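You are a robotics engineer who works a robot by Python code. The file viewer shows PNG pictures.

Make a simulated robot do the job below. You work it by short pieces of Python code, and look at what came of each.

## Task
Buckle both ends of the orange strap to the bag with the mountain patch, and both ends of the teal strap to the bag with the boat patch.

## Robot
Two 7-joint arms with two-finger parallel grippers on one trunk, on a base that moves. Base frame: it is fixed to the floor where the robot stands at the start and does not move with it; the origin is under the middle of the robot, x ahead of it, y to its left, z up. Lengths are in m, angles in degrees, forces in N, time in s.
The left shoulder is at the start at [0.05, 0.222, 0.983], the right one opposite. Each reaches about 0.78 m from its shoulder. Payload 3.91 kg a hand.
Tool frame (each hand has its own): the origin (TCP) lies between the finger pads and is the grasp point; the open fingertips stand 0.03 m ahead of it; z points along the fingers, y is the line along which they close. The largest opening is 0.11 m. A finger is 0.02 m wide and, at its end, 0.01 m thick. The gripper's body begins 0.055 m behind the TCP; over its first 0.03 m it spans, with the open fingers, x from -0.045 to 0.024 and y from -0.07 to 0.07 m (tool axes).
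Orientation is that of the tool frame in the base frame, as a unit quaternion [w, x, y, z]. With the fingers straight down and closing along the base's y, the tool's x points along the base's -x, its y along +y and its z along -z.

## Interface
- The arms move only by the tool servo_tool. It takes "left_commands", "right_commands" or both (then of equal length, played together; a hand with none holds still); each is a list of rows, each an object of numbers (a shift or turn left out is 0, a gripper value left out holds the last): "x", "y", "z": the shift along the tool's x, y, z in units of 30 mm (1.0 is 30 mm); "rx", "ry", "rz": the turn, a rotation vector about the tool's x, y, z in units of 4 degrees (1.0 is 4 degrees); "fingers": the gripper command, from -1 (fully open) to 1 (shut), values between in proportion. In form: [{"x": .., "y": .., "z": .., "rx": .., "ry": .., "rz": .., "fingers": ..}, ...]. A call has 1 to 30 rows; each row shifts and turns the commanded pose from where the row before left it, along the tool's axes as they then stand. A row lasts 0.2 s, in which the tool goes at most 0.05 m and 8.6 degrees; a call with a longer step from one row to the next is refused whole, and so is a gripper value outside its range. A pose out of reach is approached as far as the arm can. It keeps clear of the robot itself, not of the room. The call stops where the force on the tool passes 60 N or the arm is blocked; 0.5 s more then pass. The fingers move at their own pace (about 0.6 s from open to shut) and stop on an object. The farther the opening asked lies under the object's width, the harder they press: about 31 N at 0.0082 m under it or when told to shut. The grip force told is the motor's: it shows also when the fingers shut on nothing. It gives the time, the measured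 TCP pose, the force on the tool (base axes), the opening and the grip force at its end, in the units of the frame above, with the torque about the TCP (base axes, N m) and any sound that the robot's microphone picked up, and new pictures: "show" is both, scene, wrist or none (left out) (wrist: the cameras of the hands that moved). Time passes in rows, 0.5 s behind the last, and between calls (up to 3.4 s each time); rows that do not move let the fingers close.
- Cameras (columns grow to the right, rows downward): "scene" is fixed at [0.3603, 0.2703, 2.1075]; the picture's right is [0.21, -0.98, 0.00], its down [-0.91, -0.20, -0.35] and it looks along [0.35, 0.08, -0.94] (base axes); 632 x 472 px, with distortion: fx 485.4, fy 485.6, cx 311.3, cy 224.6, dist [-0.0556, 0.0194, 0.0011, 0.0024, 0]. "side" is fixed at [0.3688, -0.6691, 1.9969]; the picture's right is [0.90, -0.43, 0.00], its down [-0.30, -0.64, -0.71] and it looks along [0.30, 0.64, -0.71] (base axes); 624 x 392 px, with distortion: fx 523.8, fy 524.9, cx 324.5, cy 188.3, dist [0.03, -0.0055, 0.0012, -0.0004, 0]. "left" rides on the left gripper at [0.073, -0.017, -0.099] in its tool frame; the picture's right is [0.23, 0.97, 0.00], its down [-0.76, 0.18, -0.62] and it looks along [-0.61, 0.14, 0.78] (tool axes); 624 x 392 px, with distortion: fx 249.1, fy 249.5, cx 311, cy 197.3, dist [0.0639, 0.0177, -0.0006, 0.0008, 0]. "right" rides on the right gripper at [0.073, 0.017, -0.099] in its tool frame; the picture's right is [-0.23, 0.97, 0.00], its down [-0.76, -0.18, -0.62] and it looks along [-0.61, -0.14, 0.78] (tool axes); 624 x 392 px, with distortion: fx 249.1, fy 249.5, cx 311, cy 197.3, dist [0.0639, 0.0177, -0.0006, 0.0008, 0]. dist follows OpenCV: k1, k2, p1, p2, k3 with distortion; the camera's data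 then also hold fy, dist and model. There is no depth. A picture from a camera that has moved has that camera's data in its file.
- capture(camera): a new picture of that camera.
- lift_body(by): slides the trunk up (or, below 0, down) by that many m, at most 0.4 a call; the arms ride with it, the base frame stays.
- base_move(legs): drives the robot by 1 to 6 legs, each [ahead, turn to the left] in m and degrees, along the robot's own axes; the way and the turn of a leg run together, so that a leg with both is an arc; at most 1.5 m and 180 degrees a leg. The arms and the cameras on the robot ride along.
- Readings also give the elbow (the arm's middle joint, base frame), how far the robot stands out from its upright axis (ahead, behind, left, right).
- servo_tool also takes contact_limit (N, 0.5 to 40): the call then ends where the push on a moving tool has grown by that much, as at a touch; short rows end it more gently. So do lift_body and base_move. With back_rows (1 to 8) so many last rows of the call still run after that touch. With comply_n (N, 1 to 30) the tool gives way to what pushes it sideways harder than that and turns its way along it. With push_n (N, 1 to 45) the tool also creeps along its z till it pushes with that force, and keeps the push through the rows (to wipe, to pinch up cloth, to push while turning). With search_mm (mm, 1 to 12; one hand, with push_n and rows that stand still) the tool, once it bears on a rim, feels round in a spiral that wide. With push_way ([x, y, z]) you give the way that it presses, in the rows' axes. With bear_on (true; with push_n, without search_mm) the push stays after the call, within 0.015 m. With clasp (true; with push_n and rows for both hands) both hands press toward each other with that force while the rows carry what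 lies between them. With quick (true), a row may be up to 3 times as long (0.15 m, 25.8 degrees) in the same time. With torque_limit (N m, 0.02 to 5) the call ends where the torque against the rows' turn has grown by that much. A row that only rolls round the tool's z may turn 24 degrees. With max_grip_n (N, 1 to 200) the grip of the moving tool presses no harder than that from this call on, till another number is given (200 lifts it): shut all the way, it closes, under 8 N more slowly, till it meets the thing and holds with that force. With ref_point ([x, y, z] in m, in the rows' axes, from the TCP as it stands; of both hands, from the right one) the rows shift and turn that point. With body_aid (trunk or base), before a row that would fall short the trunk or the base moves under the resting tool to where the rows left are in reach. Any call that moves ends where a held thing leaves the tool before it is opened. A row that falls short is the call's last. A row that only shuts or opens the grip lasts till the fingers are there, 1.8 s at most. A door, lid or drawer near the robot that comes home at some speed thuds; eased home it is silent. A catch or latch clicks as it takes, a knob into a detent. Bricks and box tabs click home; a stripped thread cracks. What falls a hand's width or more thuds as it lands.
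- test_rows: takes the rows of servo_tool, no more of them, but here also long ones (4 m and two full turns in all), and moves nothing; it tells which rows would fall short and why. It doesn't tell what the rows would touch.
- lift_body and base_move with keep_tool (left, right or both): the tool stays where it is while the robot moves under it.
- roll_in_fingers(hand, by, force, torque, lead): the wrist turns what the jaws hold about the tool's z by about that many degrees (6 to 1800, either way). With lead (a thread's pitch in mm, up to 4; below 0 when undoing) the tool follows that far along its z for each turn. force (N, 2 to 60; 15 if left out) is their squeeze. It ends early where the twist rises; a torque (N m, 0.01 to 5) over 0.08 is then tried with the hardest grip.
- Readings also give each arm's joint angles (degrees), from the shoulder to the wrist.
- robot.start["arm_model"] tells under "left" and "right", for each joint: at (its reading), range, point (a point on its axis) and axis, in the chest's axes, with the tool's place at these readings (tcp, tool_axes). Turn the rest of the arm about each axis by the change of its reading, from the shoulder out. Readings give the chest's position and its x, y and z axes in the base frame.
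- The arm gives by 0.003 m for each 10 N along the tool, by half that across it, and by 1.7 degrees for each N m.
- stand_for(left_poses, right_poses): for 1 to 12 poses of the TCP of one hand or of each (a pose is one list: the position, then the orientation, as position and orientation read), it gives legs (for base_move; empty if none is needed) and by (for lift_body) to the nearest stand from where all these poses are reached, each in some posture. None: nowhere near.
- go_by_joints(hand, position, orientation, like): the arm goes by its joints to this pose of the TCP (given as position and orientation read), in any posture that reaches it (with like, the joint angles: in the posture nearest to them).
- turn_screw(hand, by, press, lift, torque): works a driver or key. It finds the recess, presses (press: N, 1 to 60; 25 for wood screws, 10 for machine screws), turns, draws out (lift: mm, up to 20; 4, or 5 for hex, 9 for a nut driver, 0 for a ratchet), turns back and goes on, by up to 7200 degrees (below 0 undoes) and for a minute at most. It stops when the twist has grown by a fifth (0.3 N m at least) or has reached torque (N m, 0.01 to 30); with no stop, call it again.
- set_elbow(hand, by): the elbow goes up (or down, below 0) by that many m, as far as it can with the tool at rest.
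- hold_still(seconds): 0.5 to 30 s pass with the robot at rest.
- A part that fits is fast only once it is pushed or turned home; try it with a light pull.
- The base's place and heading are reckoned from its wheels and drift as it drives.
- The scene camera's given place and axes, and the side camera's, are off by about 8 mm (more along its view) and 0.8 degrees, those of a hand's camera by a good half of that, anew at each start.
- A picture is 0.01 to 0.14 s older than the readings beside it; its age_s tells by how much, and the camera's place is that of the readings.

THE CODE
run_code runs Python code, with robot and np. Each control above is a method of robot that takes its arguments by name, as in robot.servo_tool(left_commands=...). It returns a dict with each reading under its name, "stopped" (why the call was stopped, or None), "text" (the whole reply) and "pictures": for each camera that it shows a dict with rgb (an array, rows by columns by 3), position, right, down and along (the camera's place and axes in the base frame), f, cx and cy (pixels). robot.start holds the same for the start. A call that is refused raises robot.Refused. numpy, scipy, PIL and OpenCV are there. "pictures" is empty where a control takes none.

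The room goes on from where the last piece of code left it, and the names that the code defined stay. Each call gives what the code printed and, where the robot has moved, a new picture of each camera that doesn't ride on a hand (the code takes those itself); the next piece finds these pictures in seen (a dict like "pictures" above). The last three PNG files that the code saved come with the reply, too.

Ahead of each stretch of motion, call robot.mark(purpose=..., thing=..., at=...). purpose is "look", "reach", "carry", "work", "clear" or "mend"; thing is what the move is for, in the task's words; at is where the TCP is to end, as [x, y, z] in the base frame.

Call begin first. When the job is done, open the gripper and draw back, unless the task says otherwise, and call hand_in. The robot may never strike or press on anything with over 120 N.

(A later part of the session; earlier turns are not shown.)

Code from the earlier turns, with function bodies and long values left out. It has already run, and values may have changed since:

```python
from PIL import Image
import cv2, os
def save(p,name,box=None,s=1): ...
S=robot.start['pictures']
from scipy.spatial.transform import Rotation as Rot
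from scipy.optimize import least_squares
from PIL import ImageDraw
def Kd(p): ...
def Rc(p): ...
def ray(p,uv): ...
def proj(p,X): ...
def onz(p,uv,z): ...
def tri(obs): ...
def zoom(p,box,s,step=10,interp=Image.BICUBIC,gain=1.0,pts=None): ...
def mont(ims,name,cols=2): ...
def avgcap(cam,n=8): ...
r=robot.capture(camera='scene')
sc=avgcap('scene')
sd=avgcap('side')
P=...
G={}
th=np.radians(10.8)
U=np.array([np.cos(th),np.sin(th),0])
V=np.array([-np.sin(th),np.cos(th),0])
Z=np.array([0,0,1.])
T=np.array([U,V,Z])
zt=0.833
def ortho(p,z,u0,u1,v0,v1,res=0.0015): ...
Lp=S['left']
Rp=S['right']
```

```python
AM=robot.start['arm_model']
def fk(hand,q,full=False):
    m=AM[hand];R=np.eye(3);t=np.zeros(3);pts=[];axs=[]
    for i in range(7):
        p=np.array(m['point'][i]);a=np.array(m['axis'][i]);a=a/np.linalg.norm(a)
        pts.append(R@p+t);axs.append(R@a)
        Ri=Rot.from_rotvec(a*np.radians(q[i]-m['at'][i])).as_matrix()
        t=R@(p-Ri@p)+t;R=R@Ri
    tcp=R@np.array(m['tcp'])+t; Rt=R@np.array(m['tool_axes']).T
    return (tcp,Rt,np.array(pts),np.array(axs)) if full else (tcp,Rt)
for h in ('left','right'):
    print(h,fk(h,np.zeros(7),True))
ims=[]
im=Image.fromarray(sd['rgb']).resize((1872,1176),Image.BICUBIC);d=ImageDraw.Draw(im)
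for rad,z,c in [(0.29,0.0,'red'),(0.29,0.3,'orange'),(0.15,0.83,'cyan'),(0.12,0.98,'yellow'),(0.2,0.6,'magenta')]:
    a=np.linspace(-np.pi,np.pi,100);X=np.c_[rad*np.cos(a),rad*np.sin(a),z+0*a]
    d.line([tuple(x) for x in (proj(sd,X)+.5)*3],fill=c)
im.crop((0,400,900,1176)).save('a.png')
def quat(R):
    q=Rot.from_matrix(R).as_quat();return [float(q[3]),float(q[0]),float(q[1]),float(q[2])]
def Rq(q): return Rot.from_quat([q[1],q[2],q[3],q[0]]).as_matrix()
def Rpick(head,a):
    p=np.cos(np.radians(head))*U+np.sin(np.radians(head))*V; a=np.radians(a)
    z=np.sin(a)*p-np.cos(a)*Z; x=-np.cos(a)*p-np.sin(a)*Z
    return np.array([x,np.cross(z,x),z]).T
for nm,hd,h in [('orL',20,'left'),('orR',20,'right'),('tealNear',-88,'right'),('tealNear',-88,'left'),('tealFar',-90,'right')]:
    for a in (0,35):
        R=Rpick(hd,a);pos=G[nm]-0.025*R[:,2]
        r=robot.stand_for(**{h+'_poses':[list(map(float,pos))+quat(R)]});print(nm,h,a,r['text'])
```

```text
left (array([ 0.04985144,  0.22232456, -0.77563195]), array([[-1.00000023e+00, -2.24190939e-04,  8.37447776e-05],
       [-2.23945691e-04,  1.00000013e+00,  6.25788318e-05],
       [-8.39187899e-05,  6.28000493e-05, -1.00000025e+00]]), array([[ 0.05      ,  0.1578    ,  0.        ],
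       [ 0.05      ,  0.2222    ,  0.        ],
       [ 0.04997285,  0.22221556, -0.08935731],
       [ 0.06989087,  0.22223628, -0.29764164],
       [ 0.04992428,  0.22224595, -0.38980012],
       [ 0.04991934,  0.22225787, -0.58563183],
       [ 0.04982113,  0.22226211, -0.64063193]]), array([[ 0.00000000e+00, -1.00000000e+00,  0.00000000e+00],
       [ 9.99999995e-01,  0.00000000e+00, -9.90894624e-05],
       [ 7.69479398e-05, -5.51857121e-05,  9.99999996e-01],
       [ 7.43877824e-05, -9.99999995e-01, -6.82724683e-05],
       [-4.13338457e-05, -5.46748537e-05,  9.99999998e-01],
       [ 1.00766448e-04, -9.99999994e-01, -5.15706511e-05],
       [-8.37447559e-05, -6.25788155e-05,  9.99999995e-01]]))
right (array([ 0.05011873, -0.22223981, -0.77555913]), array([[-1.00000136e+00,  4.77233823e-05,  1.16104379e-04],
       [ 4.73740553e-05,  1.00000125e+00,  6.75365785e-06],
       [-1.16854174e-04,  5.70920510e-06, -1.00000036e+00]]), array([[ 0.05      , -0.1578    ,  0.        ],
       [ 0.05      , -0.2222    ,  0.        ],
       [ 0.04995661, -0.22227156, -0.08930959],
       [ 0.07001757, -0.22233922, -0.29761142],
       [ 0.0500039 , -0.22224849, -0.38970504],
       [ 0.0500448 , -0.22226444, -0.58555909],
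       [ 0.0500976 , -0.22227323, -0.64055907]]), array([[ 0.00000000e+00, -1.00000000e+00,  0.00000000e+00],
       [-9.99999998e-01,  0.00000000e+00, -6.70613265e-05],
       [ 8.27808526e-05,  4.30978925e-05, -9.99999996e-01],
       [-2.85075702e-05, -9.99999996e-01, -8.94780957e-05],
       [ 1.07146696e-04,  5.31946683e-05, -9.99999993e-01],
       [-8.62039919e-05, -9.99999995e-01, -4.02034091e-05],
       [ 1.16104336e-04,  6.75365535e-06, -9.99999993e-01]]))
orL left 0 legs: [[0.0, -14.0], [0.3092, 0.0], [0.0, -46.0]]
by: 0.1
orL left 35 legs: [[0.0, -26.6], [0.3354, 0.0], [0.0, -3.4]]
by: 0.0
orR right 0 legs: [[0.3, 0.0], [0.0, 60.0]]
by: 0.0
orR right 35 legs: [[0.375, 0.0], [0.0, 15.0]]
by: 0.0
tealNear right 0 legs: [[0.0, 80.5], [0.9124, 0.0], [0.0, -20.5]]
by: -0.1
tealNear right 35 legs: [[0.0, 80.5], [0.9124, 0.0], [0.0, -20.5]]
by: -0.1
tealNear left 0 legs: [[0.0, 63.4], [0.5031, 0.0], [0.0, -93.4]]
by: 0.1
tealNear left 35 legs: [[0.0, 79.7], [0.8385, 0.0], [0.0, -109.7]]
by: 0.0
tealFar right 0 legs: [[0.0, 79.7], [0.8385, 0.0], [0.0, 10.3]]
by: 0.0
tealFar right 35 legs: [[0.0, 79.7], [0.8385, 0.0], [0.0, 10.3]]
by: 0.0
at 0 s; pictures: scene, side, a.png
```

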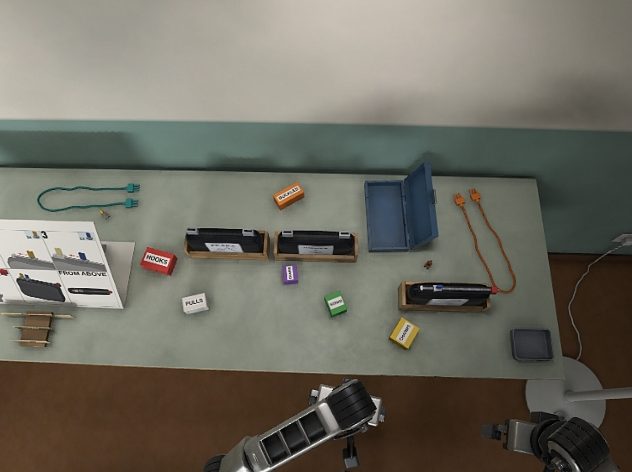

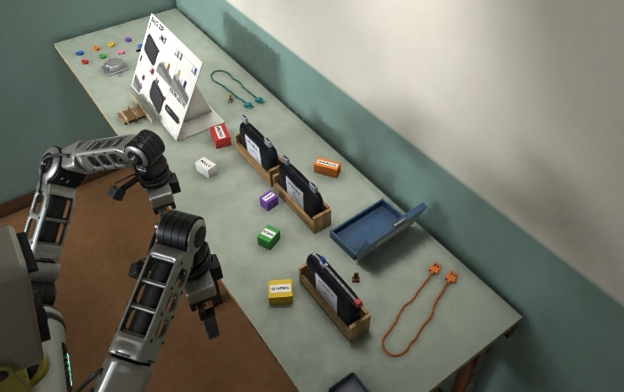

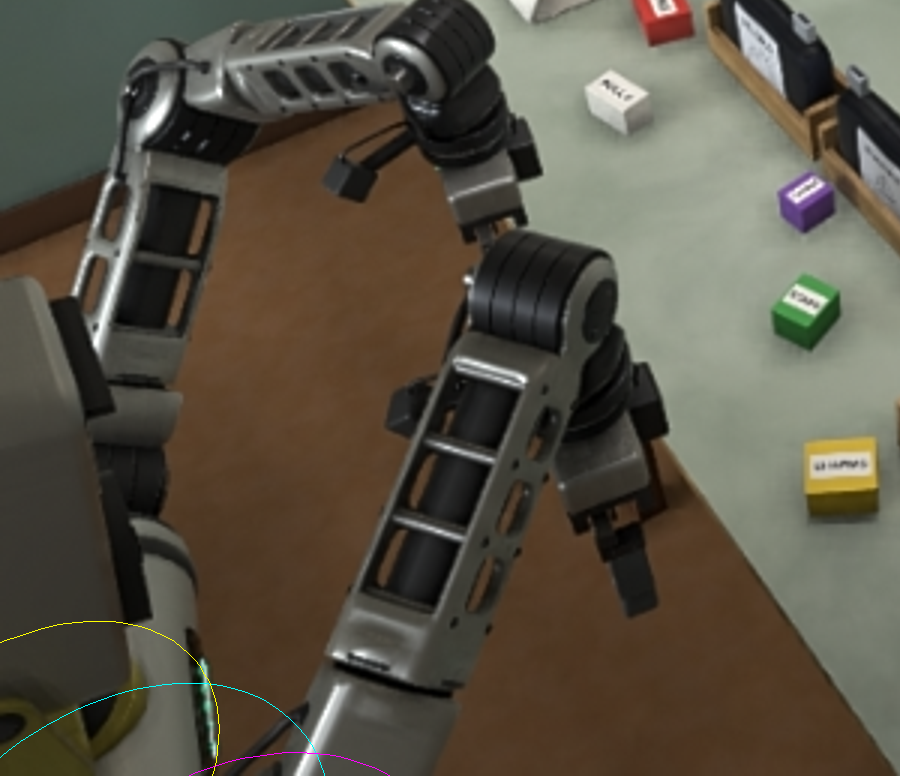

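```python
def Rins(a):
    a=np.radians(a); z=np.cos(a)*U-np.sin(a)*Z; x=np.sin(a)*U+np.cos(a)*Z
    return np.array([x,np.cross(z,x),z]).T
def pose(X,R): return list(map(float,X-0.025*R[:,2]))+quat(R)
def endpose(legs,x=0,y=0,h=0):
    h=np.radians(h)
    for a,t in legs:
        t=np.radians(t)
        if abs(t)<1e-9: x+=a*np.cos(h);y+=a*np.sin(h)
        else: x+=a/t*(np.sin(h+t)-np.sin(h));y+=-a/t*(np.cos(h+t)-np.cos(h))
        h+=t
    return x,y,np.degrees(h)
def tbl(x,y,h): 
    X=T@np.array([x,y,0]);return round(X[0],3),round(X[1],3),round(h-10.8,1)
def sf(**k):
    r=robot.stand_for(**k)
    if r.get('legs') is None: return r['text']
    return tbl(*endpose(r['legs'])),r['by']
for a in (10,20,30,40):
    print(a,sf(left_poses=[pose(G['orL'],Rpick(20,a))],right_poses=[pose(G['orR'],Rpick(20,a))]))
    print('  L',sf(left_poses=[pose(G['orL'],Rpick(20,a))]),' R',sf(right_poses=[pose(G['orR'],Rpick(20,a))]))
    print('  ins',sf(left_poses=[pose(G['M1']+0.01*Z,Rins(a))],right_poses=[pose(G['M2']+0.01*Z,Rins(a))]))
    print('  teal',sf(right_poses=[pose(G['tealNear'],Rpick(-88,a)),pose(G['B1']+.01*Z,Rins(a)),pose(G['B2']+.01*Z,Rins(a))]))
```

```text
10 legs: None
by: None
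  L ((np.float64(0.295), np.float64(-0.056), np.float64(-70.8)), 0.0)  R ((np.float64(0.295), np.float64(-0.056), np.float64(49.2)), 0.0)
  ins ((np.float64(0.277), np.float64(0.252), np.float64(-10.8)), 0.0)
  teal ((np.float64(0.259), np.float64(0.561), np.float64(79.2)), 0.0)
20 legs: None
by: None
  L ((np.float64(0.252), np.float64(-0.277), np.float64(-40.8)), 0.0)  R ((np.float64(0.368), np.float64(-0.07), np.float64(19.2)), -0.1)
  ins ((np.float64(0.218), np.float64(0.34), np.float64(-10.8)), 0.0)
  teal ((np.float64(0.259), np.float64(0.561), np.float64(79.2)), 0.0)
30 legs: None
by: None
  L ((np.float64(0.266), np.float64(-0.204), np.float64(-40.8)), 0.0)  R ((np.float64(0.368), np.float64(-0.07), np.float64(4.2)), 0.0)
  ins ((np.float64(0.351), np.float64(0.238), np.float64(-10.8)), 0.0)
  teal ((np.float64(0.259), np.float64(0.561), np.float64(79.2)), 0.0)
40 ((np.float64(0.368), np.float64(-0.07), np.float64(-25.8)), -0.1)
  L ((np.float64(0.281), np.float64(-0.13), np.float64(-40.8)), 0.0)  R ((np.float64(0.368), np.float64(-0.07), np.float64(4.2)), 0.0)
  ins ((np.float64(0.291), np.float64(0.326), np.float64(-10.8)), 0.0)
  teal ((np.float64(0.259), np.float64(0.561), np.float64(79.2)), 0.1)
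at 0 s; pictures: scene, side
```

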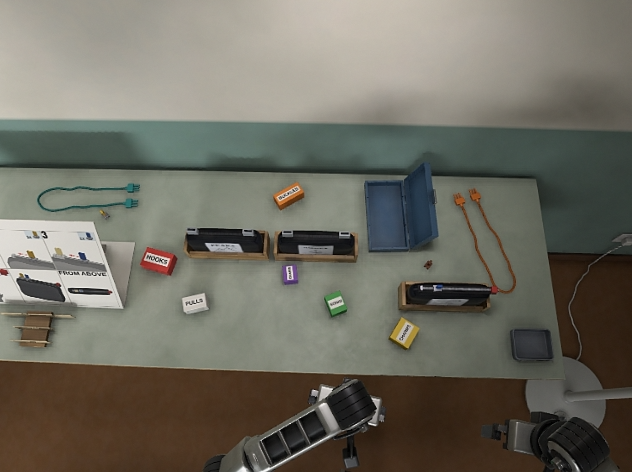

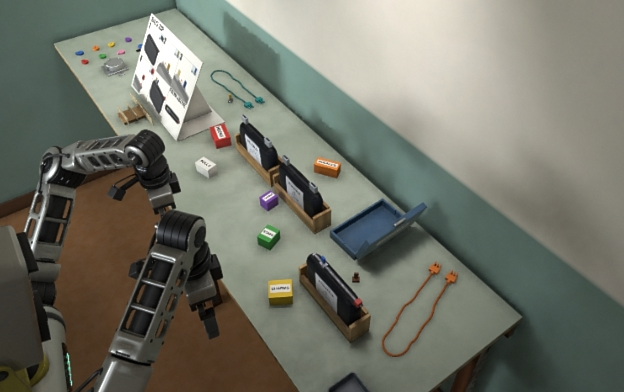

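```python
LIM=np.array(AM['left']['range'])
def chest(st):
    u,v,psi,h=st; return u*U+v*V+h*Z, Rot.from_euler('z',psi+10.8,degrees=True).as_matrix()
def ik(hand,st,pos,R,q0,w=0.002):
    c,Rb=chest(st);p=Rb.T@(pos-c);Rr=Rb.T@R;q0=np.clip(np.array(q0,float),LIM[:,0]+.1,LIM[:,1]-.1)
    def f(q):
        t,Rt=fk(hand,q); return np.r_[(t-p)*10,Rot.from_matrix(Rt@Rr.T).as_rotvec()*2,w*np.radians(q-q0)]
    s=least_squares(f,q0,bounds=(LIM[:,0],LIM[:,1]),x_scale=50,max_nfev=60)
    t,Rt,pts,_=fk(hand,s.x,True)
    return s.x,float(np.linalg.norm(s.fun[:6])),(pts@Rb.T+c)@T.T
seeds={'down':[[90,40,-80,60,-50,90,-130],[60,30,-50,50,-30,70,-150]],'up':[[60,40,-50,70,20,10,20],[90,40,-80,70,-40,60,20],[40,20,-20,80,0,-40,0]]}
def show(hand,st,X,R,kind,nm=''):
    for q0 in seeds[kind]:
        q,e,pts=ik(hand,st,X-0.025*R[:,2],R,q0)
        print(nm,hand,st,'err %.3f'%e,q.round(0),'elb',pts[3].round(2),'wr',pts[5].round(2))
for st in [(0.30,-0.1,-35,1.15),(0.32,-0.08,-30,1.15)]:
    show('left',st,G['orL'],Rpick(20,20),'down','orL')
for st in [(0.30,-0.1,20,1.15),(0.32,-0.08,15,1.15)]:
    show('right',st,G['orR'],Rpick(20,20),'down','orR')
for st in [(0.28,0.1,35,1.15),(0.25,0.3,15,1.15),(0.25,0.3,40,1.2)]:
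    show('left',st,G['M1']+.01*Z,Rins(20),'up','M1')
    show('right',st,G['M2']+.01*Z,Rins(20),'up','M2')
# fan
for uv in [(145,225),(100,203),(5,250),(95,205),(200,110)]:
    o,v=ray(Rp,uv);print(uv,(T@o).round(2),(T@v).round(2))
```

```text
orL left (0.3, -0.1, -35, 1.15) err 0.000 [  87.   28. -107.   57. -103.   71.  -90.] elb [0.76 0.   1.13] wr [ 0.9  -0.24  1.04]
orL left (0.3, -0.1, -35, 1.15) err 0.000 [  80.   29.  -93.   57. -113.   77.  -92.] elb [0.76 0.01 1.1 ] wr [ 0.9  -0.24  1.04]
orL left (0.32, -0.08, -30, 1.15) err 0.000 [  87.   16. -110.   50. -100.   71.  -91.] elb [ 0.76 -0.    1.13] wr [ 0.9  -0.24  1.04]
orL left (0.32, -0.08, -30, 1.15) err 0.000 [  83.   17.  -99.   50. -108.   75.  -92.] elb [0.76 0.   1.11] wr [ 0.9  -0.24  1.04]
orR right (0.3, -0.1, 20, 1.15) err 0.000 [  82.   52.  -98.   68.  -96.   56. -161.] elb [ 0.68 -0.43  1.12] wr [ 0.92 -0.28  1.04]
orR right (0.3, -0.1, 20, 1.15) err 0.000 [  71.   51.  -80.   68. -105.   62. -162.] elb [ 0.68 -0.43  1.09] wr [ 0.92 -0.28  1.04]
orR right (0.32, -0.08, 15, 1.15) err 0.000 [  82.   48.  -98.   69.  -96.   56. -161.] elb [ 0.68 -0.43  1.12] wr [ 0.92 -0.28  1.04]
orR right (0.32, -0.08, 15, 1.15) err 0.000 [  72.   48.  -81.   69. -105.   63. -163.] elb [ 0.68 -0.43  1.09] wr [ 0.92 -0.28  1.04]
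M1 left (0.28, 0.1, 35, 1.15) err 0.000 [  68.   29.  -71.   81. -139.   28.   30.] elb [0.33 0.56 1.05] wr [0.61 0.51 1.07]
M1 left (0.28, 0.1, 35, 1.15) err 0.000 [  69.   29.  -73.   81. -140.   27.   32.] elb [0.33 0.56 1.06] wr [0.61 0.51 1.07]
M1 left (0.28, 0.1, 35, 1.15) err 0.000 [ 101.   24. -124.   82.   -7.  -15.  -61.] elb [0.36 0.56 1.19] wr [0.61 0.51 1.07]
M2 right (0.28, 0.1, 35, 1.15) err 0.000 [  85.    8.  -99.   86.   21. -108.  -72.] elb [0.7  0.1  1.12] wr [0.61 0.37 1.07]
M2 right (0.28, 0.1, 35, 1.15) err 0.000 [ 100.    3. -118.   86. -138.   99.  122.] elb [0.69 0.12 1.19] wr [0.61 0.37 1.07]
M2 right (0.28, 0.1, 35, 1.15) err 0.000 [  69.    8.  -78.   86.   -3. -110.  -89.] elb [0.69 0.09 1.05] wr [0.61 0.37 1.07]
M1 left (0.25, 0.3, 15, 1.15) err 0.000 [  87.   34. -102.  107.    9.  -57.  -88.] elb [0.45 0.74 1.13] wr [0.61 0.51 1.07]
M1 left (0.25, 0.3, 15, 1.15) err 0.107 [ 108.   26. -125.  106. -164.   53.  111.] elb [0.47 0.71 1.22] wr [0.62 0.5  1.08]
M1 left (0.25, 0.3, 15, 1.15) err 0.000 [  70.   34.  -81.  107.    8.  -59. -105.] elb [0.44 0.74 1.06] wr [0.61 0.51 1.07]
M2 right (0.25, 0.3, 15, 1.15) err 0.000 [  97.   18. -113.  108.   24.  -94.  -65.] elb [0.65 0.1  1.18] wr [0.61 0.37 1.07]
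M2 right (0.25, 0.3, 15, 1.15) err 0.000 [  88.   21. -103.  108. -163.   97.  107.] elb [0.65 0.09 1.14] wr [0.61 0.37 1.07]
M2 right (0.25, 0.3, 15, 1.15) err 0.000 [  67.   21.  -80.  108.   -1. -100.  -94.] elb [0.63 0.08 1.04] wr [0.61 0.37 1.07]
M1 left (0.25, 0.3, 40, 1.2) err 0.000 [  90.   -5. -117.   76.    6.  -37.  -73.] elb [0.4  0.66 1.19] wr [0.61 0.51 1.07]
M1 left (0.25, 0.3, 40, 1.2) err 0.000 [ 101.  -12. -132.   77.    5.  -36.  -51.] elb [0.41 0.63 1.24] wr [0.61 0.51 1.07]
M1 left (0.25, 0.3, 40, 1.2) err 0.000 [  74.   -0.  -95.   76.    7.  -39. -101.] elb [0.38 0.67 1.12] wr [0.61 0.51 1.07]
M2 right (0.25, 0.3, 40, 1.2) err 0.000 [  62.   54.  -87.  126.   -1. -110.  -76.] elb [0.71 0.1  1.11] wr [0.61 0.37 1.07]
M2 right (0.25, 0.3, 40, 1.2) err 0.000 [  94.   48. -124.  126. -164.  107.  127.] elb [0.73 0.14 1.2 ] wr [0.61 0.37 1.07]
M2 right (0.25, 0.3, 40, 1.2) err 0.000 [  42.   51.  -65.  126.  -12. -108.  -89.] elb [0.68 0.09 1.06] wr [0.61 0.37 1.07]
(145, 225) [ 0.3  -0.13  1.28] [ 0.32 -0.74 -0.6 ]
(100, 203) [ 0.3  -0.13  1.28] [ 0.2  -0.78 -0.6 ]
(5, 250) [ 0.3  -0.13  1.28] [ 0.17 -0.88 -0.44]
(95, 205) [ 0.3  -0.13  1.28] [ 0.2  -0.78 -0.59]
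(200, 110) [ 0.3  -0.13  1.28] [ 0.13 -0.47 -0.87]
at 0 s; pictures: none, as the robot has not moved
```

```python
Lp=avgcap('left');Rp=avgcap('right')
st0=robot.start
def toolpts(r,hand,pts): 
    return np.array(r[hand+'_position'])+np.array(pts)@Rq(r[hand+'_orientation']).T
ims=[]
for h,p in (('left',Lp),('right',Rp)):
    Rt=Rq(st0[h+'_orientation']); print(h,Rt.T@(p['position']-np.array(st0[h+'_position'])),(Rc(p)@Rt).round(4))
    for sy in (-1,1):
        pts=[[sx*0.01,sy*y,z] for sx in(-1,1) for y in (0.055,0.065) for z in (0.03,0.0)]
        uv=proj(p,toolpts(st0,h,pts)); c=uv.mean(0).astype(int)
        print(h,sy,uv.round(1).tolist())
        ims.append(zoom(p,(int(c[0])-40,int(c[1])-35,int(c[0])+40,int(c[1])+35),8,pts=uv,gain=1.5))
mont(ims,'a.png')
```

```text
left [ 0.0734 -0.014  -0.0979] [[ 0.2271  0.9739  0.0013]
 [-0.7605  0.1781 -0.6245]
 [-0.6084  0.1409  0.7811]]
left -1 [[208.8, 155.9], [188.7, 186.8], [190.2, 152.1], [165.8, 182.8], [207.7, 122.8], [185.2, 150.2], [187.1, 118.1], [159.4, 145.0]]
left 1 [[386.7, 190.8], [399.9, 224.1], [401.4, 193.6], [417.1, 227.2], [401.0, 164.3], [418.1, 196.0], [416.9, 167.5], [437.0, 199.6]]
right [ 0.07293166  0.01565894 -0.09763166] [[-0.2273  0.9739 -0.0023]
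 [-0.7617 -0.1792 -0.6226]
 [-0.6068 -0.1396  0.7825]]
right -1 [[232.3, 191.6], [218.7, 225.0], [217.7, 194.4], [201.4, 228.1], [217.8, 165.1], [200.1, 196.9], [202.0, 168.4], [181.2, 200.5]]
right 1 [[410.2, 156.5], [429.9, 187.5], [428.9, 152.7], [452.8, 183.5], [411.1, 123.4], [433.0, 150.9], [431.7, 118.7], [458.7, 145.6]]
at 0 s; pictures: a.png
```

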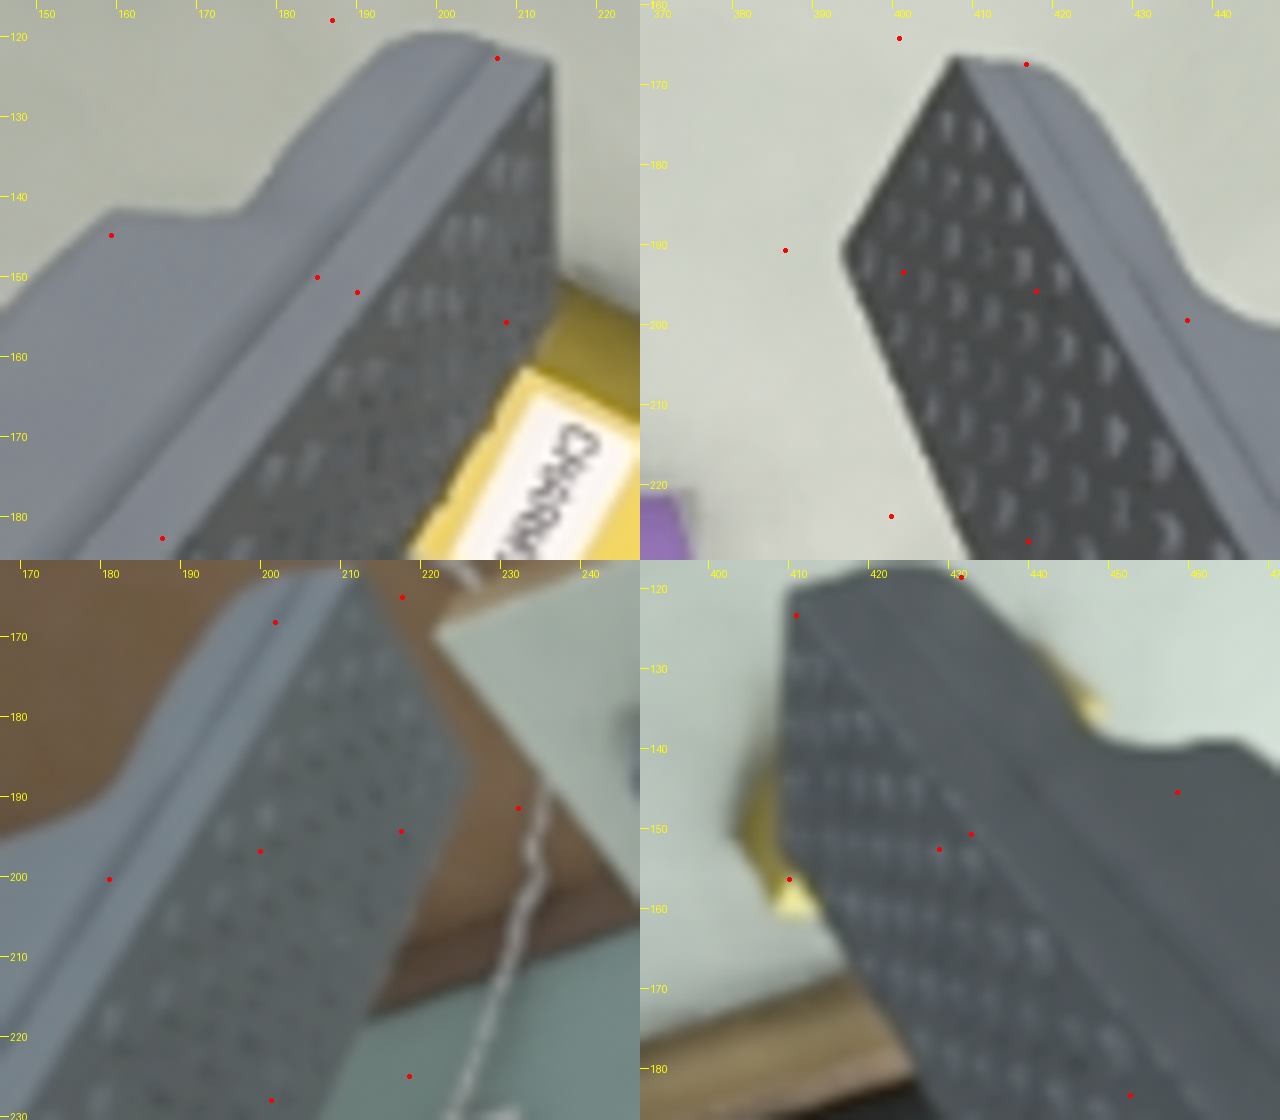

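```python
def zc(p,c,r=8,s=22,gain=1.3,pts=None,step=2):
    a=p['rgb'];box=(int(c[0])-r,int(c[1])-r,int(c[0])+r,int(c[1])+r)
    sub=a[box[1]:box[3],box[0]:box[2]].astype(float);lo,hi=sub.min(),sub.max()
    b=np.clip((a-lo)/(hi-lo)*255,0,255).astype(np.uint8)
    return zoom(b,box,s,step=step,pts=pts)
cl=[(214.6,123.2),(215.2,155.3),(407.6,166.2),(393.4,190.7)];cr=[(211.8,160.5),(226.7,187),(409.6,120.5),(408.3,153)]
mont([zc(Lp,c,pts=[c]) for c in cl]+[zc(Rp,c,pts=[c]) for c in cr],'a.png',4)
```

```text
at 0 s; pictures: a.png
```

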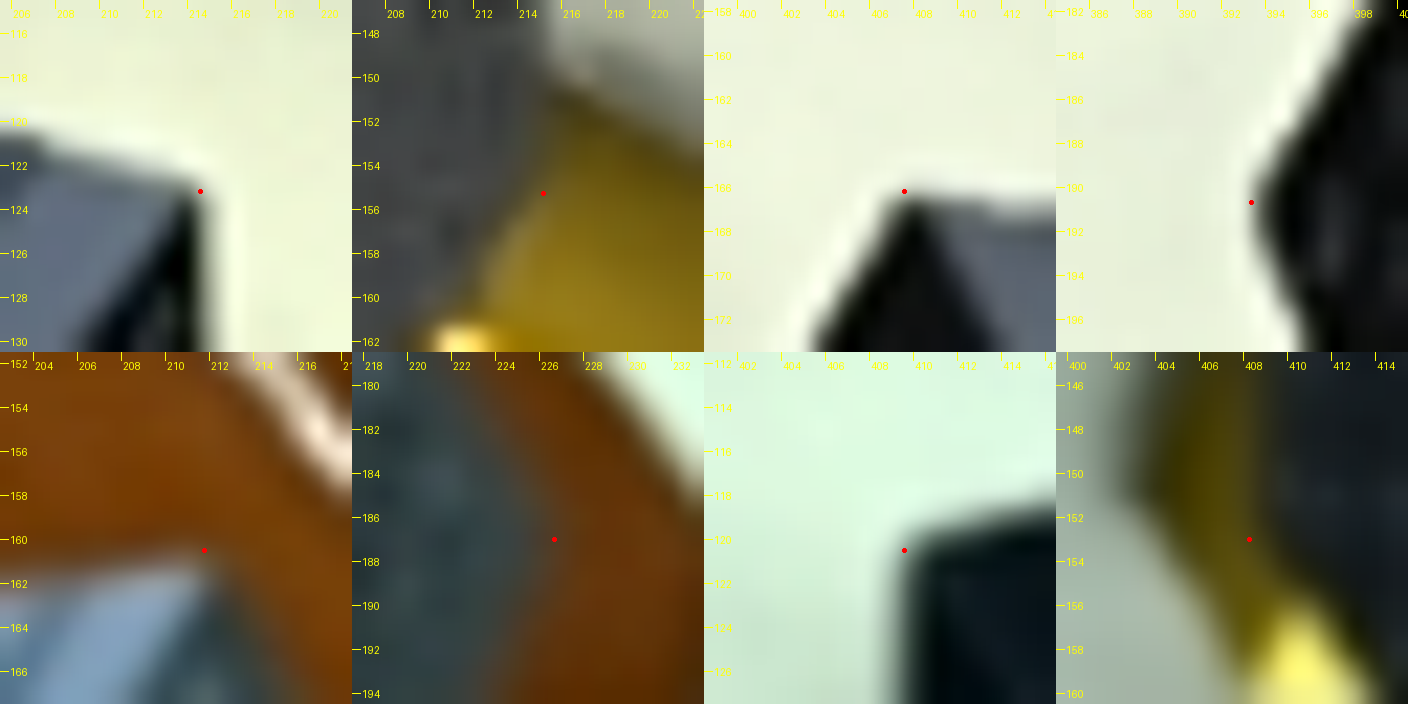

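```python
def nomcam(h):
    s=1 if h=='left' else -1
    al=np.array([-0.6076,0.1412*s,0.7816]);al/=np.linalg.norm(al)
    rt=np.array([0.1412*s,0.6076,0]);rt/=np.linalg.norm(rt)
    return np.array([0.073,-0.017*s,-0.099]),np.array([rt,np.cross(al,rt),al])
CAL={'left':np.zeros(6),'right':np.zeros(6)}
def camtool(h,p,c=None):
    c=CAL[h] if c is None else c
    t,R=nomcam(h);R=R@Rot.from_rotvec(c[3:]).as_matrix().T
    q=dict(p);q.update(position=t+c[:3],right=R[0],down=R[1],along=R[2]);return q
def toolof(h,p):
    t,R=nomcam(h);Rt=Rot.from_matrix(Rc(p).T@R).as_matrix();return np.array(p['position'])-Rt@t,Rt
def fix(h,p,c=None):
    pos,Rt=toolof(h,p);q=camtool(h,p,c)
    q.update(position=pos+Rt@q['position'],right=Rt@q['right'],down=Rt@q['down'],along=Rt@q['along']);return q
FP=np.array([[.01,-.055,.03],[-.01,-.055,.03],[.01,.055,.03],[-.01,.055,.03]])
FO={'left':np.array([(214.8,123.0),(215.3,155.3),(407.5,166.2),(393.2,190.7)]),'right':np.array([(211.8,160.9),(227.0,187),(409.7,120.3),(408.4,153.2)])}
for h,p in (('left',Lp),('right',Rp)):
    f=lambda c:np.r_[((proj(camtool(h,p,c),FP)-FO[h])/0.4).ravel(),c[:3]/0.003,c[3:]/np.radians(0.35)]
    s=least_squares(f,np.zeros(6),x_scale=0.003);CAL[h]=s.x;print(h,(s.x[:3]*1000).round(1),np.degrees(s.x[3:]).round(2),(s.fun[:8]*.4).round(2))
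def brief(r):
    print('stopped',r['stopped'],'t',r['time_s'])
    for h in ('left','right'):
        if h+'_position' in r: print(h,'uvz',(T@np.array(r[h+'_position'])).round(4),'F',(T@np.array(r[h+'_wrist_force'])).round(1),'w',r[h+'_width'],'g',r[h+'_grip_force'],'q',r[h+'_joint angles'])
    print('base',tbl(*r['robot x, y, heading']),'chest',r['chest position'],'out',r['stands out'])
    for k in r:
        if 'sound' in k or 'heard' in k: print(k,r[k])
robot.mark(purpose='reach',thing='orange strap',at=[float(x) for x in G['orL']+0.02*Z])
r=robot.lift_body(by=0.15);brief(r)
r=robot.base_move(legs=[[0.24,-9.5]]);brief(r);print(r['text'])
```

```text
left [-0.1 -0.7  1.7] [ 0.21 -0.25 -0.29] [ 0.13 -0.27  0.05  0.48  0.22 -1.   -0.48  0.87]
right [-2.6  0.1  3.1] [ 0.21 -0.32 -0.5 ] [ 0.22 -0.47  0.07  0.73 -0.17 -0.65 -0.08  0.53]
stopped None t 2.4
left uvz [0.4167 0.1456 1.2575] F [-0.7  0.1 -0.7] w 0.1101 g 0.0 q [140.7, 41.1, -100.9, 85.2, -52.6, 115.2, -131.0]
right uvz [ 0.3698 -0.1646  1.3274] F [-0.2 -0.2  1. ] w 0.1101 g 0.0 q [148.5, 12.5, -111.2, 58.0, -37.7, 115.2, -133.2]
base (np.float64(0.004), np.float64(-0.002), -11.1) chest [0.0007, -0.0005, 1.133] out [0.441, 0.293, 0.471, 0.341]
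stopped None t 4.5
left uvz [0.6668 0.0107 1.2579] F [ 0.4 -0.6  0.6] w 0.1101 g 0.1 q [140.6, 41.1, -100.9, 85.1, -52.7, 115.2, -131.1]
right uvz [ 0.567  -0.2882  1.3274] F [ 0.3 -0.2  0.3] w 0.1101 g 0.2 q [148.5, 12.5, -111.2, 58.0, -37.8, 115.2, -133.3]
base (np.float64(0.231), np.float64(-0.064), -20.4) chest [0.2383, -0.0188, 1.1311] out [0.442, 0.293, 0.471, 0.341]
time_s: 4.5
left_position: [0.653, 0.1355, 1.2579]
left_orientation: [0.0, 0.084, 0.996, 0.0]
left_wrist_force: [0.5, -0.5, 0.6]
left_torque: [0.03, 0.0, 0.0]
left_width: 0.1101
left_grip_force: 0.1
left_joint angles: [140.6, 41.1, -100.9, 85.1, -52.7, 115.2, -131.1]
left_elbow: [0.504, 0.3438, 1.3118]
right_position: [0.611, -0.1768, 1.3274]
right_orientation: [-0.001, 0.084, 0.996, 0.001]
right_wrist_force: [0.3, -0.1, 0.3]
right_torque: [0.0, 0.01, 0.02]
right_width: 0.1101
right_grip_force: 0.2
right_joint angles: [148.5, 12.5, -111.2, 58.0, -37.8, 115.2, -133.3]
right_elbow: [0.398, -0.3177, 1.3791]
trunk travel left (down, up): [-0.374, 0.108]
robot x, y, heading: [0.2386, -0.0196, -9.6]
stands out: [0.442, 0.293, 0.471, 0.341]
chest position: [0.2383, -0.0188, 1.1311]
chest axes: [[0.9859, -0.1674, -0.0003], [0.1674, 0.9859, -0.0001], [0.0003, 0.0, 1.0]]
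at 4 s; pictures: scene, side
```

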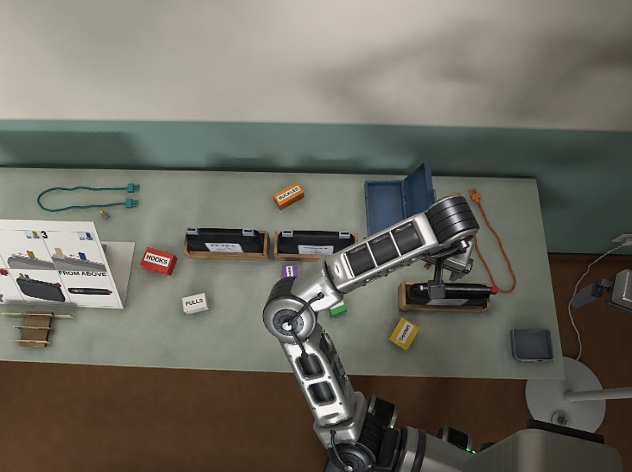

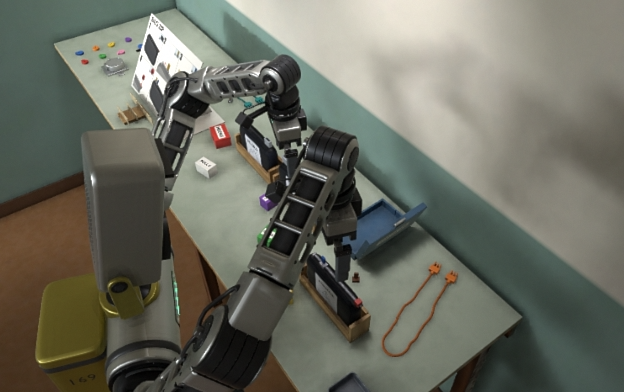

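```python
sc1=avgcap('scene',4);sd1=avgcap('side',4)
zoom(sc1,(300,360,632,472),4,step=20,gain=1.6).save('a.png')
zoom(sd1,(20,110,300,392),4,step=20,gain=1.4).save('b.png')
Lq=avgcap('left',2);Rq_=avgcap('right',2)
mont([zoom(Lq,(0,0,624,392),2,step=50),zoom(Rq_,(0,0,624,392),2,step=50)],'c.png',1)
```

```text
at 4 s; pictures: a.png, b.png, c.png
```

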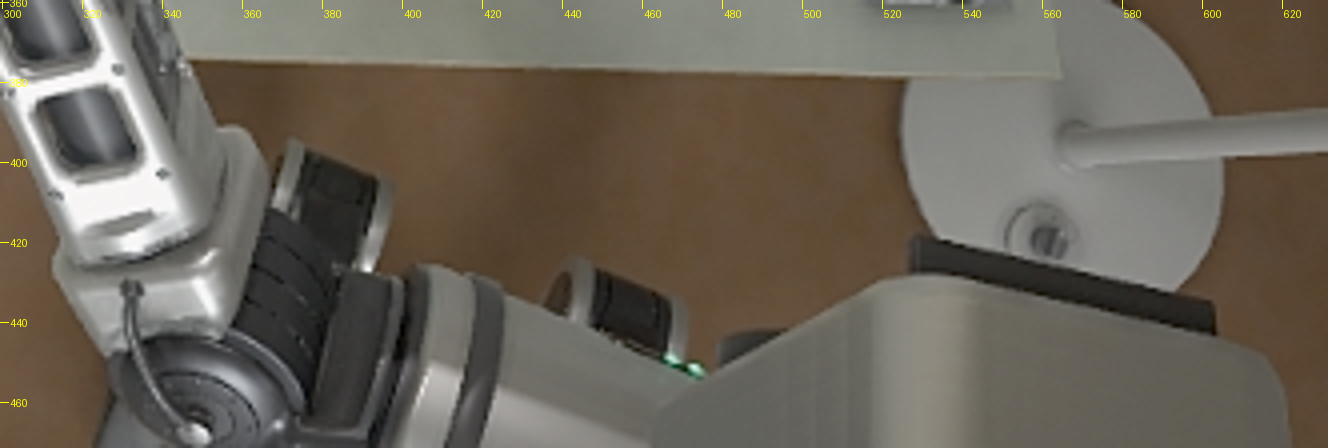

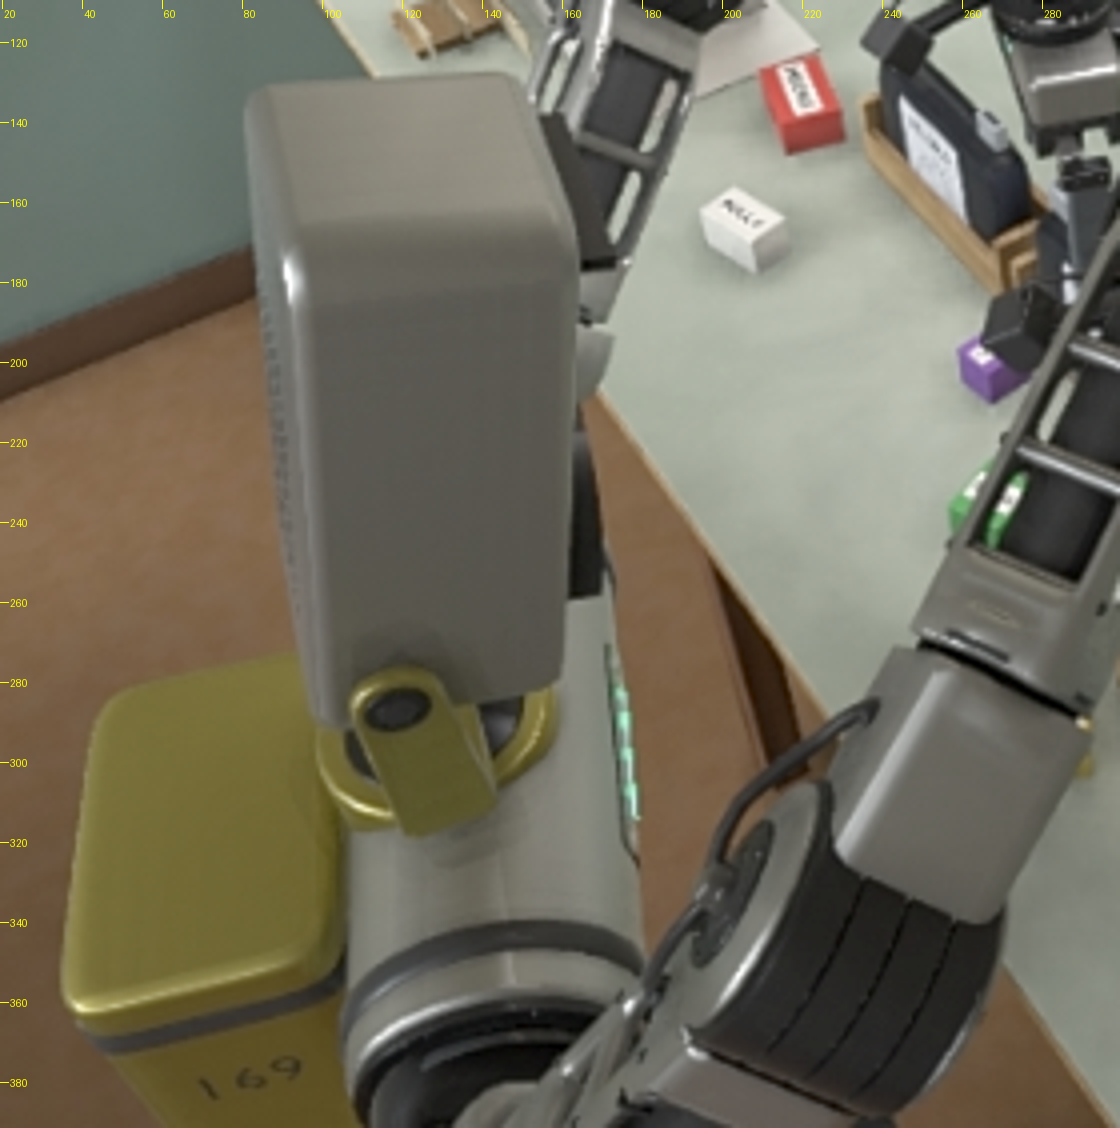

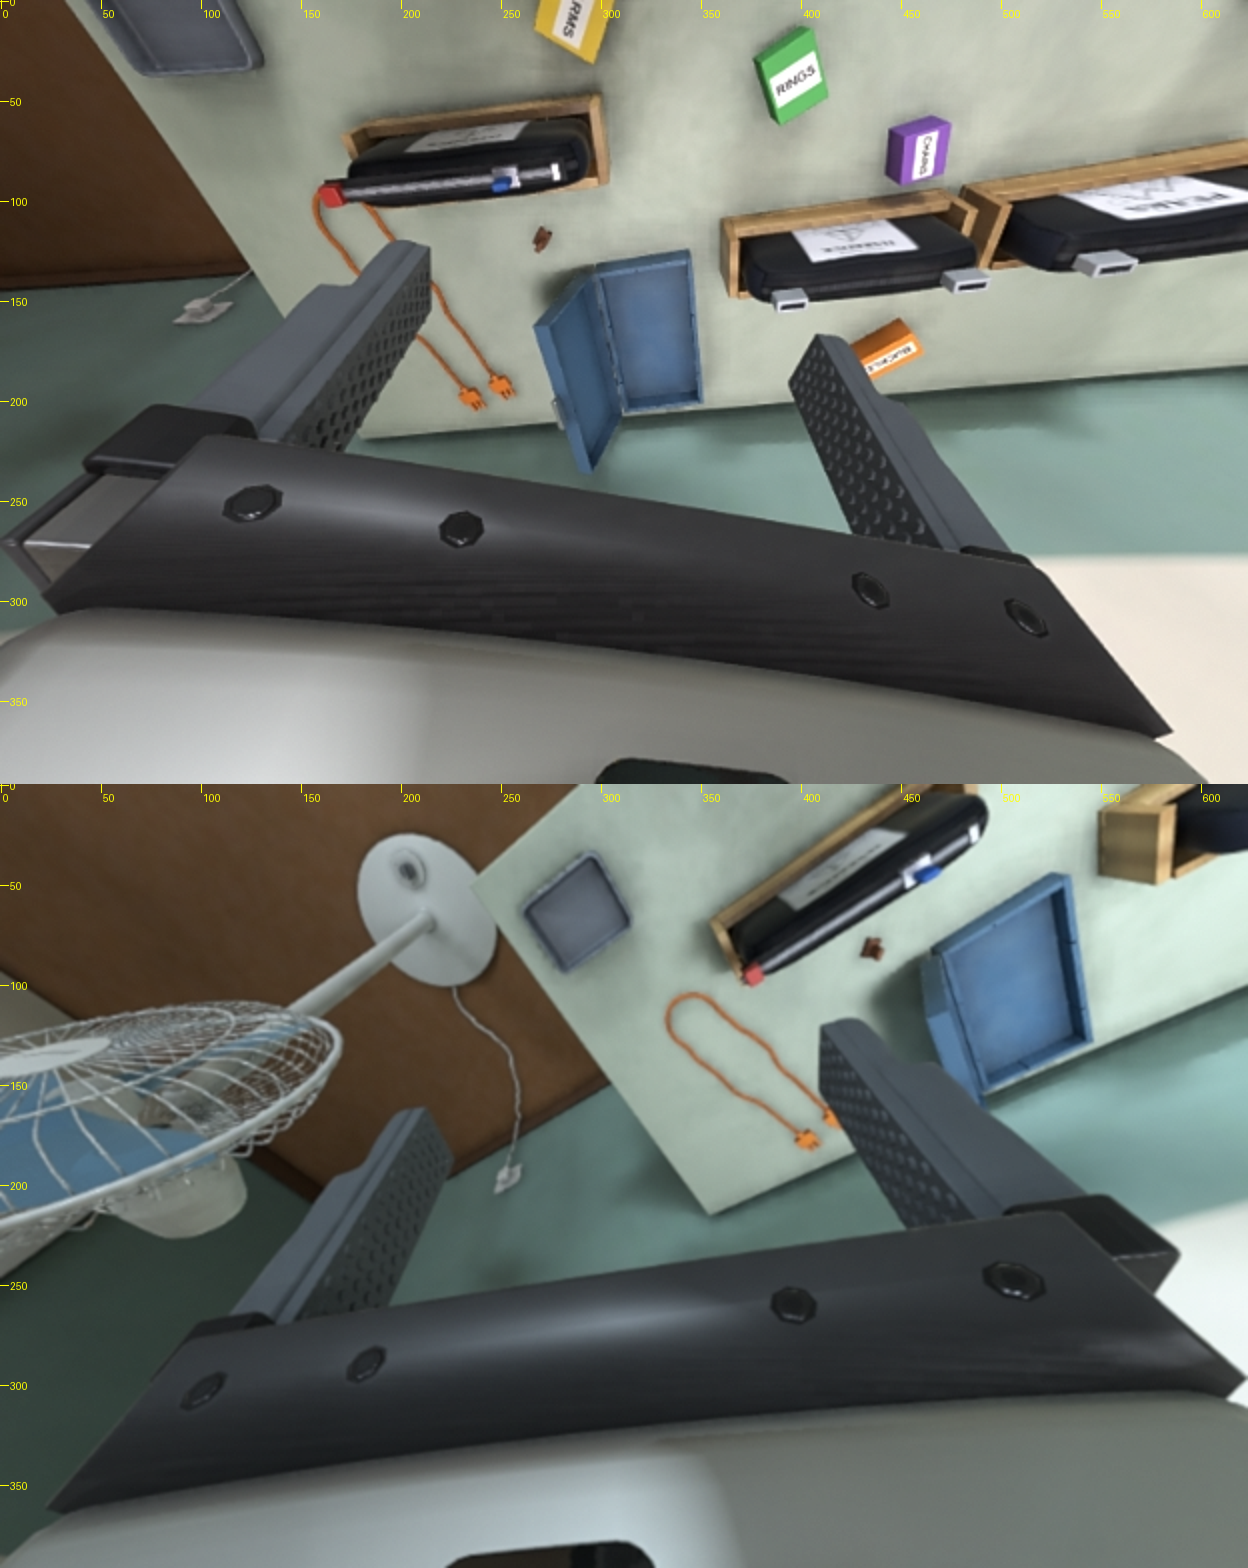

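```python
c=np.array([0.2386,-0.0196,0]);Rb=Rot.from_euler('z',-9.6,degrees=True).as_matrix()
for z in (0.05,0.1,0.2,0.3,0.5,0.7,0.8):
    print(z,[(Rb.T@(onz(sc1,uv,z)-c)).round(3)[:2].tolist() for uv in [(371,395),(398,405),(442,424),(471,435)]])
for z in (1.13,1.2):print('chest',[(Rb.T@(onz(sc1,uv,z)-c)).round(3)[:2].tolist() for uv in [(406,426),(470,451)]])
X,e=tri([(Rp,(145,226)),(Rq_,(168,128))]);print(T@X,e)
X,e=tri([(Rp,(2,250)),(Rq_,(25,137))]);print(T@X,e)
Lf=fix('left',Lq);Rf=fix('right',Rq_)
for k in ('orL','orR','B1','B2','M2','zipblue','brown'): print(k,proj(Lf,G[k]).round(1),proj(Rf,G[k]).round(1))
mont([zoom(Lq,(215,175,275,215),10),zoom(Lq,(375,125,435,165),10),zoom(Lq,(455,120,515,160),10),zoom(Lq,(525,110,585,150),10)],'a.png')
```

```text
0.05 [[0.205, 0.102], [0.21, -0.011], [0.206, -0.196], [0.209, -0.315]]
0.1 [[0.202, 0.107], [0.206, -0.004], [0.203, -0.184], [0.206, -0.3]]
0.2 [[0.196, 0.117], [0.2, 0.012], [0.197, -0.16], [0.199, -0.269]]
0.3 [[0.189, 0.127], [0.193, 0.027], [0.19, -0.135], [0.193, -0.239]]
0.5 [[0.176, 0.147], [0.179, 0.058], [0.177, -0.086], [0.179, -0.179]]
0.7 [[0.163, 0.166], [0.166, 0.089], [0.164, -0.037], [0.166, -0.119]]
0.8 [[0.157, 0.176], [0.159, 0.104], [0.157, -0.013], [0.159, -0.088]]
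chest [[0.107, 0.129], [0.11, 0.005]]
chest [[0.105, 0.142], [0.107, 0.027]]
[ 0.52450883 -0.65565857  0.85703677] [0.0043, 0.0043]
[ 0.41099846 -0.78505625  0.96631295] [0.016, 0.016]
orL [[243.6 195.2]] [[417.1 169.7]]
orR [[228.2 201.3]] [[402.3 181.3]]
B1 [[489.6 143.3]] [[1046.5 -162.2]]
B2 [[395.3 154.3]] [[702.5   8.1]]
M2 [[567.4 134.4]] [[1663.7 -465. ]]
zipblue [[239.1  90.5]] [[464.   46.5]]
brown [[263.7 120.4]] [[436.4  84.5]]
at 4 s; pictures: a.png
```

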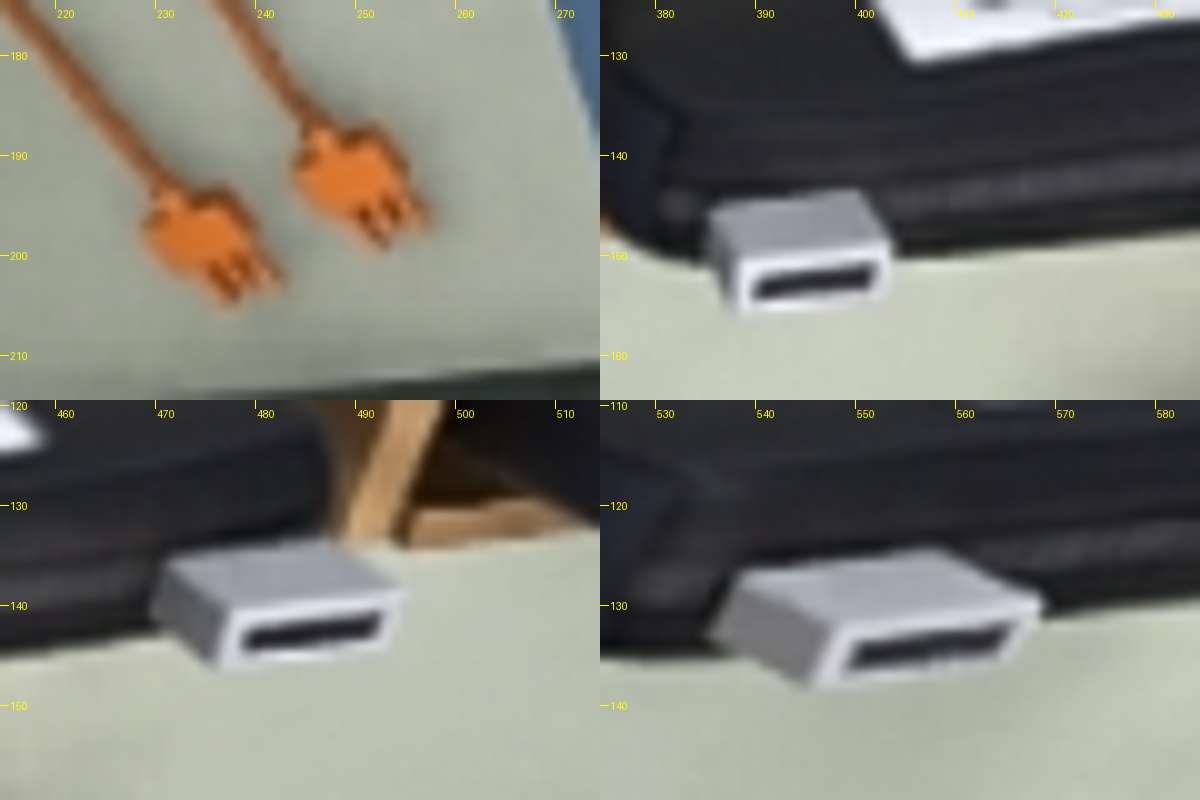

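```python
from scipy.spatial.transform import Slerp
from scipy.interpolate import CubicSpline, PchipInterpolator
ST={}
def upd(r):
    ST.update({k:v for k,v in r.items() if k not in('pictures',)}); return r
def cur(h):
    p=robot.capture(camera=h)['pictures'][h]; return toolof(h,p)
def rows_from(poses,p0,R0,fing=None):
    rows=[]
    for i,(p,R) in enumerate(poses):
        d=R0.T@(p-p0)/0.03; w=np.degrees(Rot.from_matrix(R0.T@R).as_rotvec())/4
        row=dict(x=float(d[0]),y=float(d[1]),z=float(d[2]),rx=float(w[0]),ry=float(w[1]),rz=float(w[2]))
        if fing is not None:
            f=fing[i] if hasattr(fing,'__len__') else fing
            if f is not None: row['fingers']=float(f)
        rows.append(row);p0,R0=p,R
    return rows
def path(wps,n=None,step=0.035,ang=6.5):
    # wps: list of (pos,R), first is the present pose; smooth and eased
    Pp=np.array([w[0] for w in wps]);Rs=Rot.from_matrix([w[1] for w in wps])
    seg=[max(np.linalg.norm(Pp[i+1]-Pp[i])/step,np.degrees((Rs[i].inv()*Rs[i+1]).magnitude())/ang,1e-3) for i in range(len(wps)-1)]
    s=np.r_[0,np.cumsum(seg)]
    if n is None: n=max(2,int(np.ceil(s[-1]))+2)
    v=np.minimum(1,np.minimum(np.arange(n)+1,n-np.arange(n))/2.5) if n>3 else np.ones(n)
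    t=np.clip(np.cumsum(v)/v.sum()*s[-1],0,s[-1])
    f=PchipInterpolator(s,Pp@T.T) if len(wps)>2 else (lambda x:np.array([np.interp(x,s,(Pp@T.T)[:,k]) for k in range(3)]).T)
    return list(zip(f(t)@T,Slerp(s,Rs)(t).as_matrix()))
def fw(w): return 1-2*w/0.11
def W(u,v,z): return u*U+v*V+z*Z
r=upd(robot.base_move(legs=[[0.05,-20]]));brief(r)
p,R=cur('left');print(p,np.array(r['left_position'])-p)
Rg=Rpick(20,20)
tgt=G['orL']-0.012*Z-0.15*Rg[:,2]
ps=path([(p,R),(tgt,Rg)]);rows=rows_from(ps,p,R)
print(len(rows),T@p,T@tgt)
print(robot.test_rows(left_commands=rows)['text'])
```

```text
stopped None t 6.3
left uvz [ 0.7072 -0.1674  1.2567] F [0.1 0.1 0.4] w 0.1101 g 0.1 q [140.5, 41.2, -100.9, 85.2, -52.8, 115.2, -131.1]
right uvz [ 0.5106 -0.4122  1.3267] F [-0.4 -0.4 -0.5] w 0.1101 g 0.0 q [148.5, 12.5, -111.1, 58.0, -37.8, 115.3, -133.2]
base (np.float64(0.27), np.float64(-0.086), -40.6) chest [0.2823, -0.0358, 1.1319] out [0.441, 0.293, 0.471, 0.342]
[ 0.72791906 -0.03129719  1.25578898] [-0.00191906 -0.00060281  0.00091102]
13 [ 0.70916111 -0.16714126  1.25578898] [ 0.9252459  -0.22786253  0.9711541 ]
every row is in reach
at 6 s; pictures: scene, side
```

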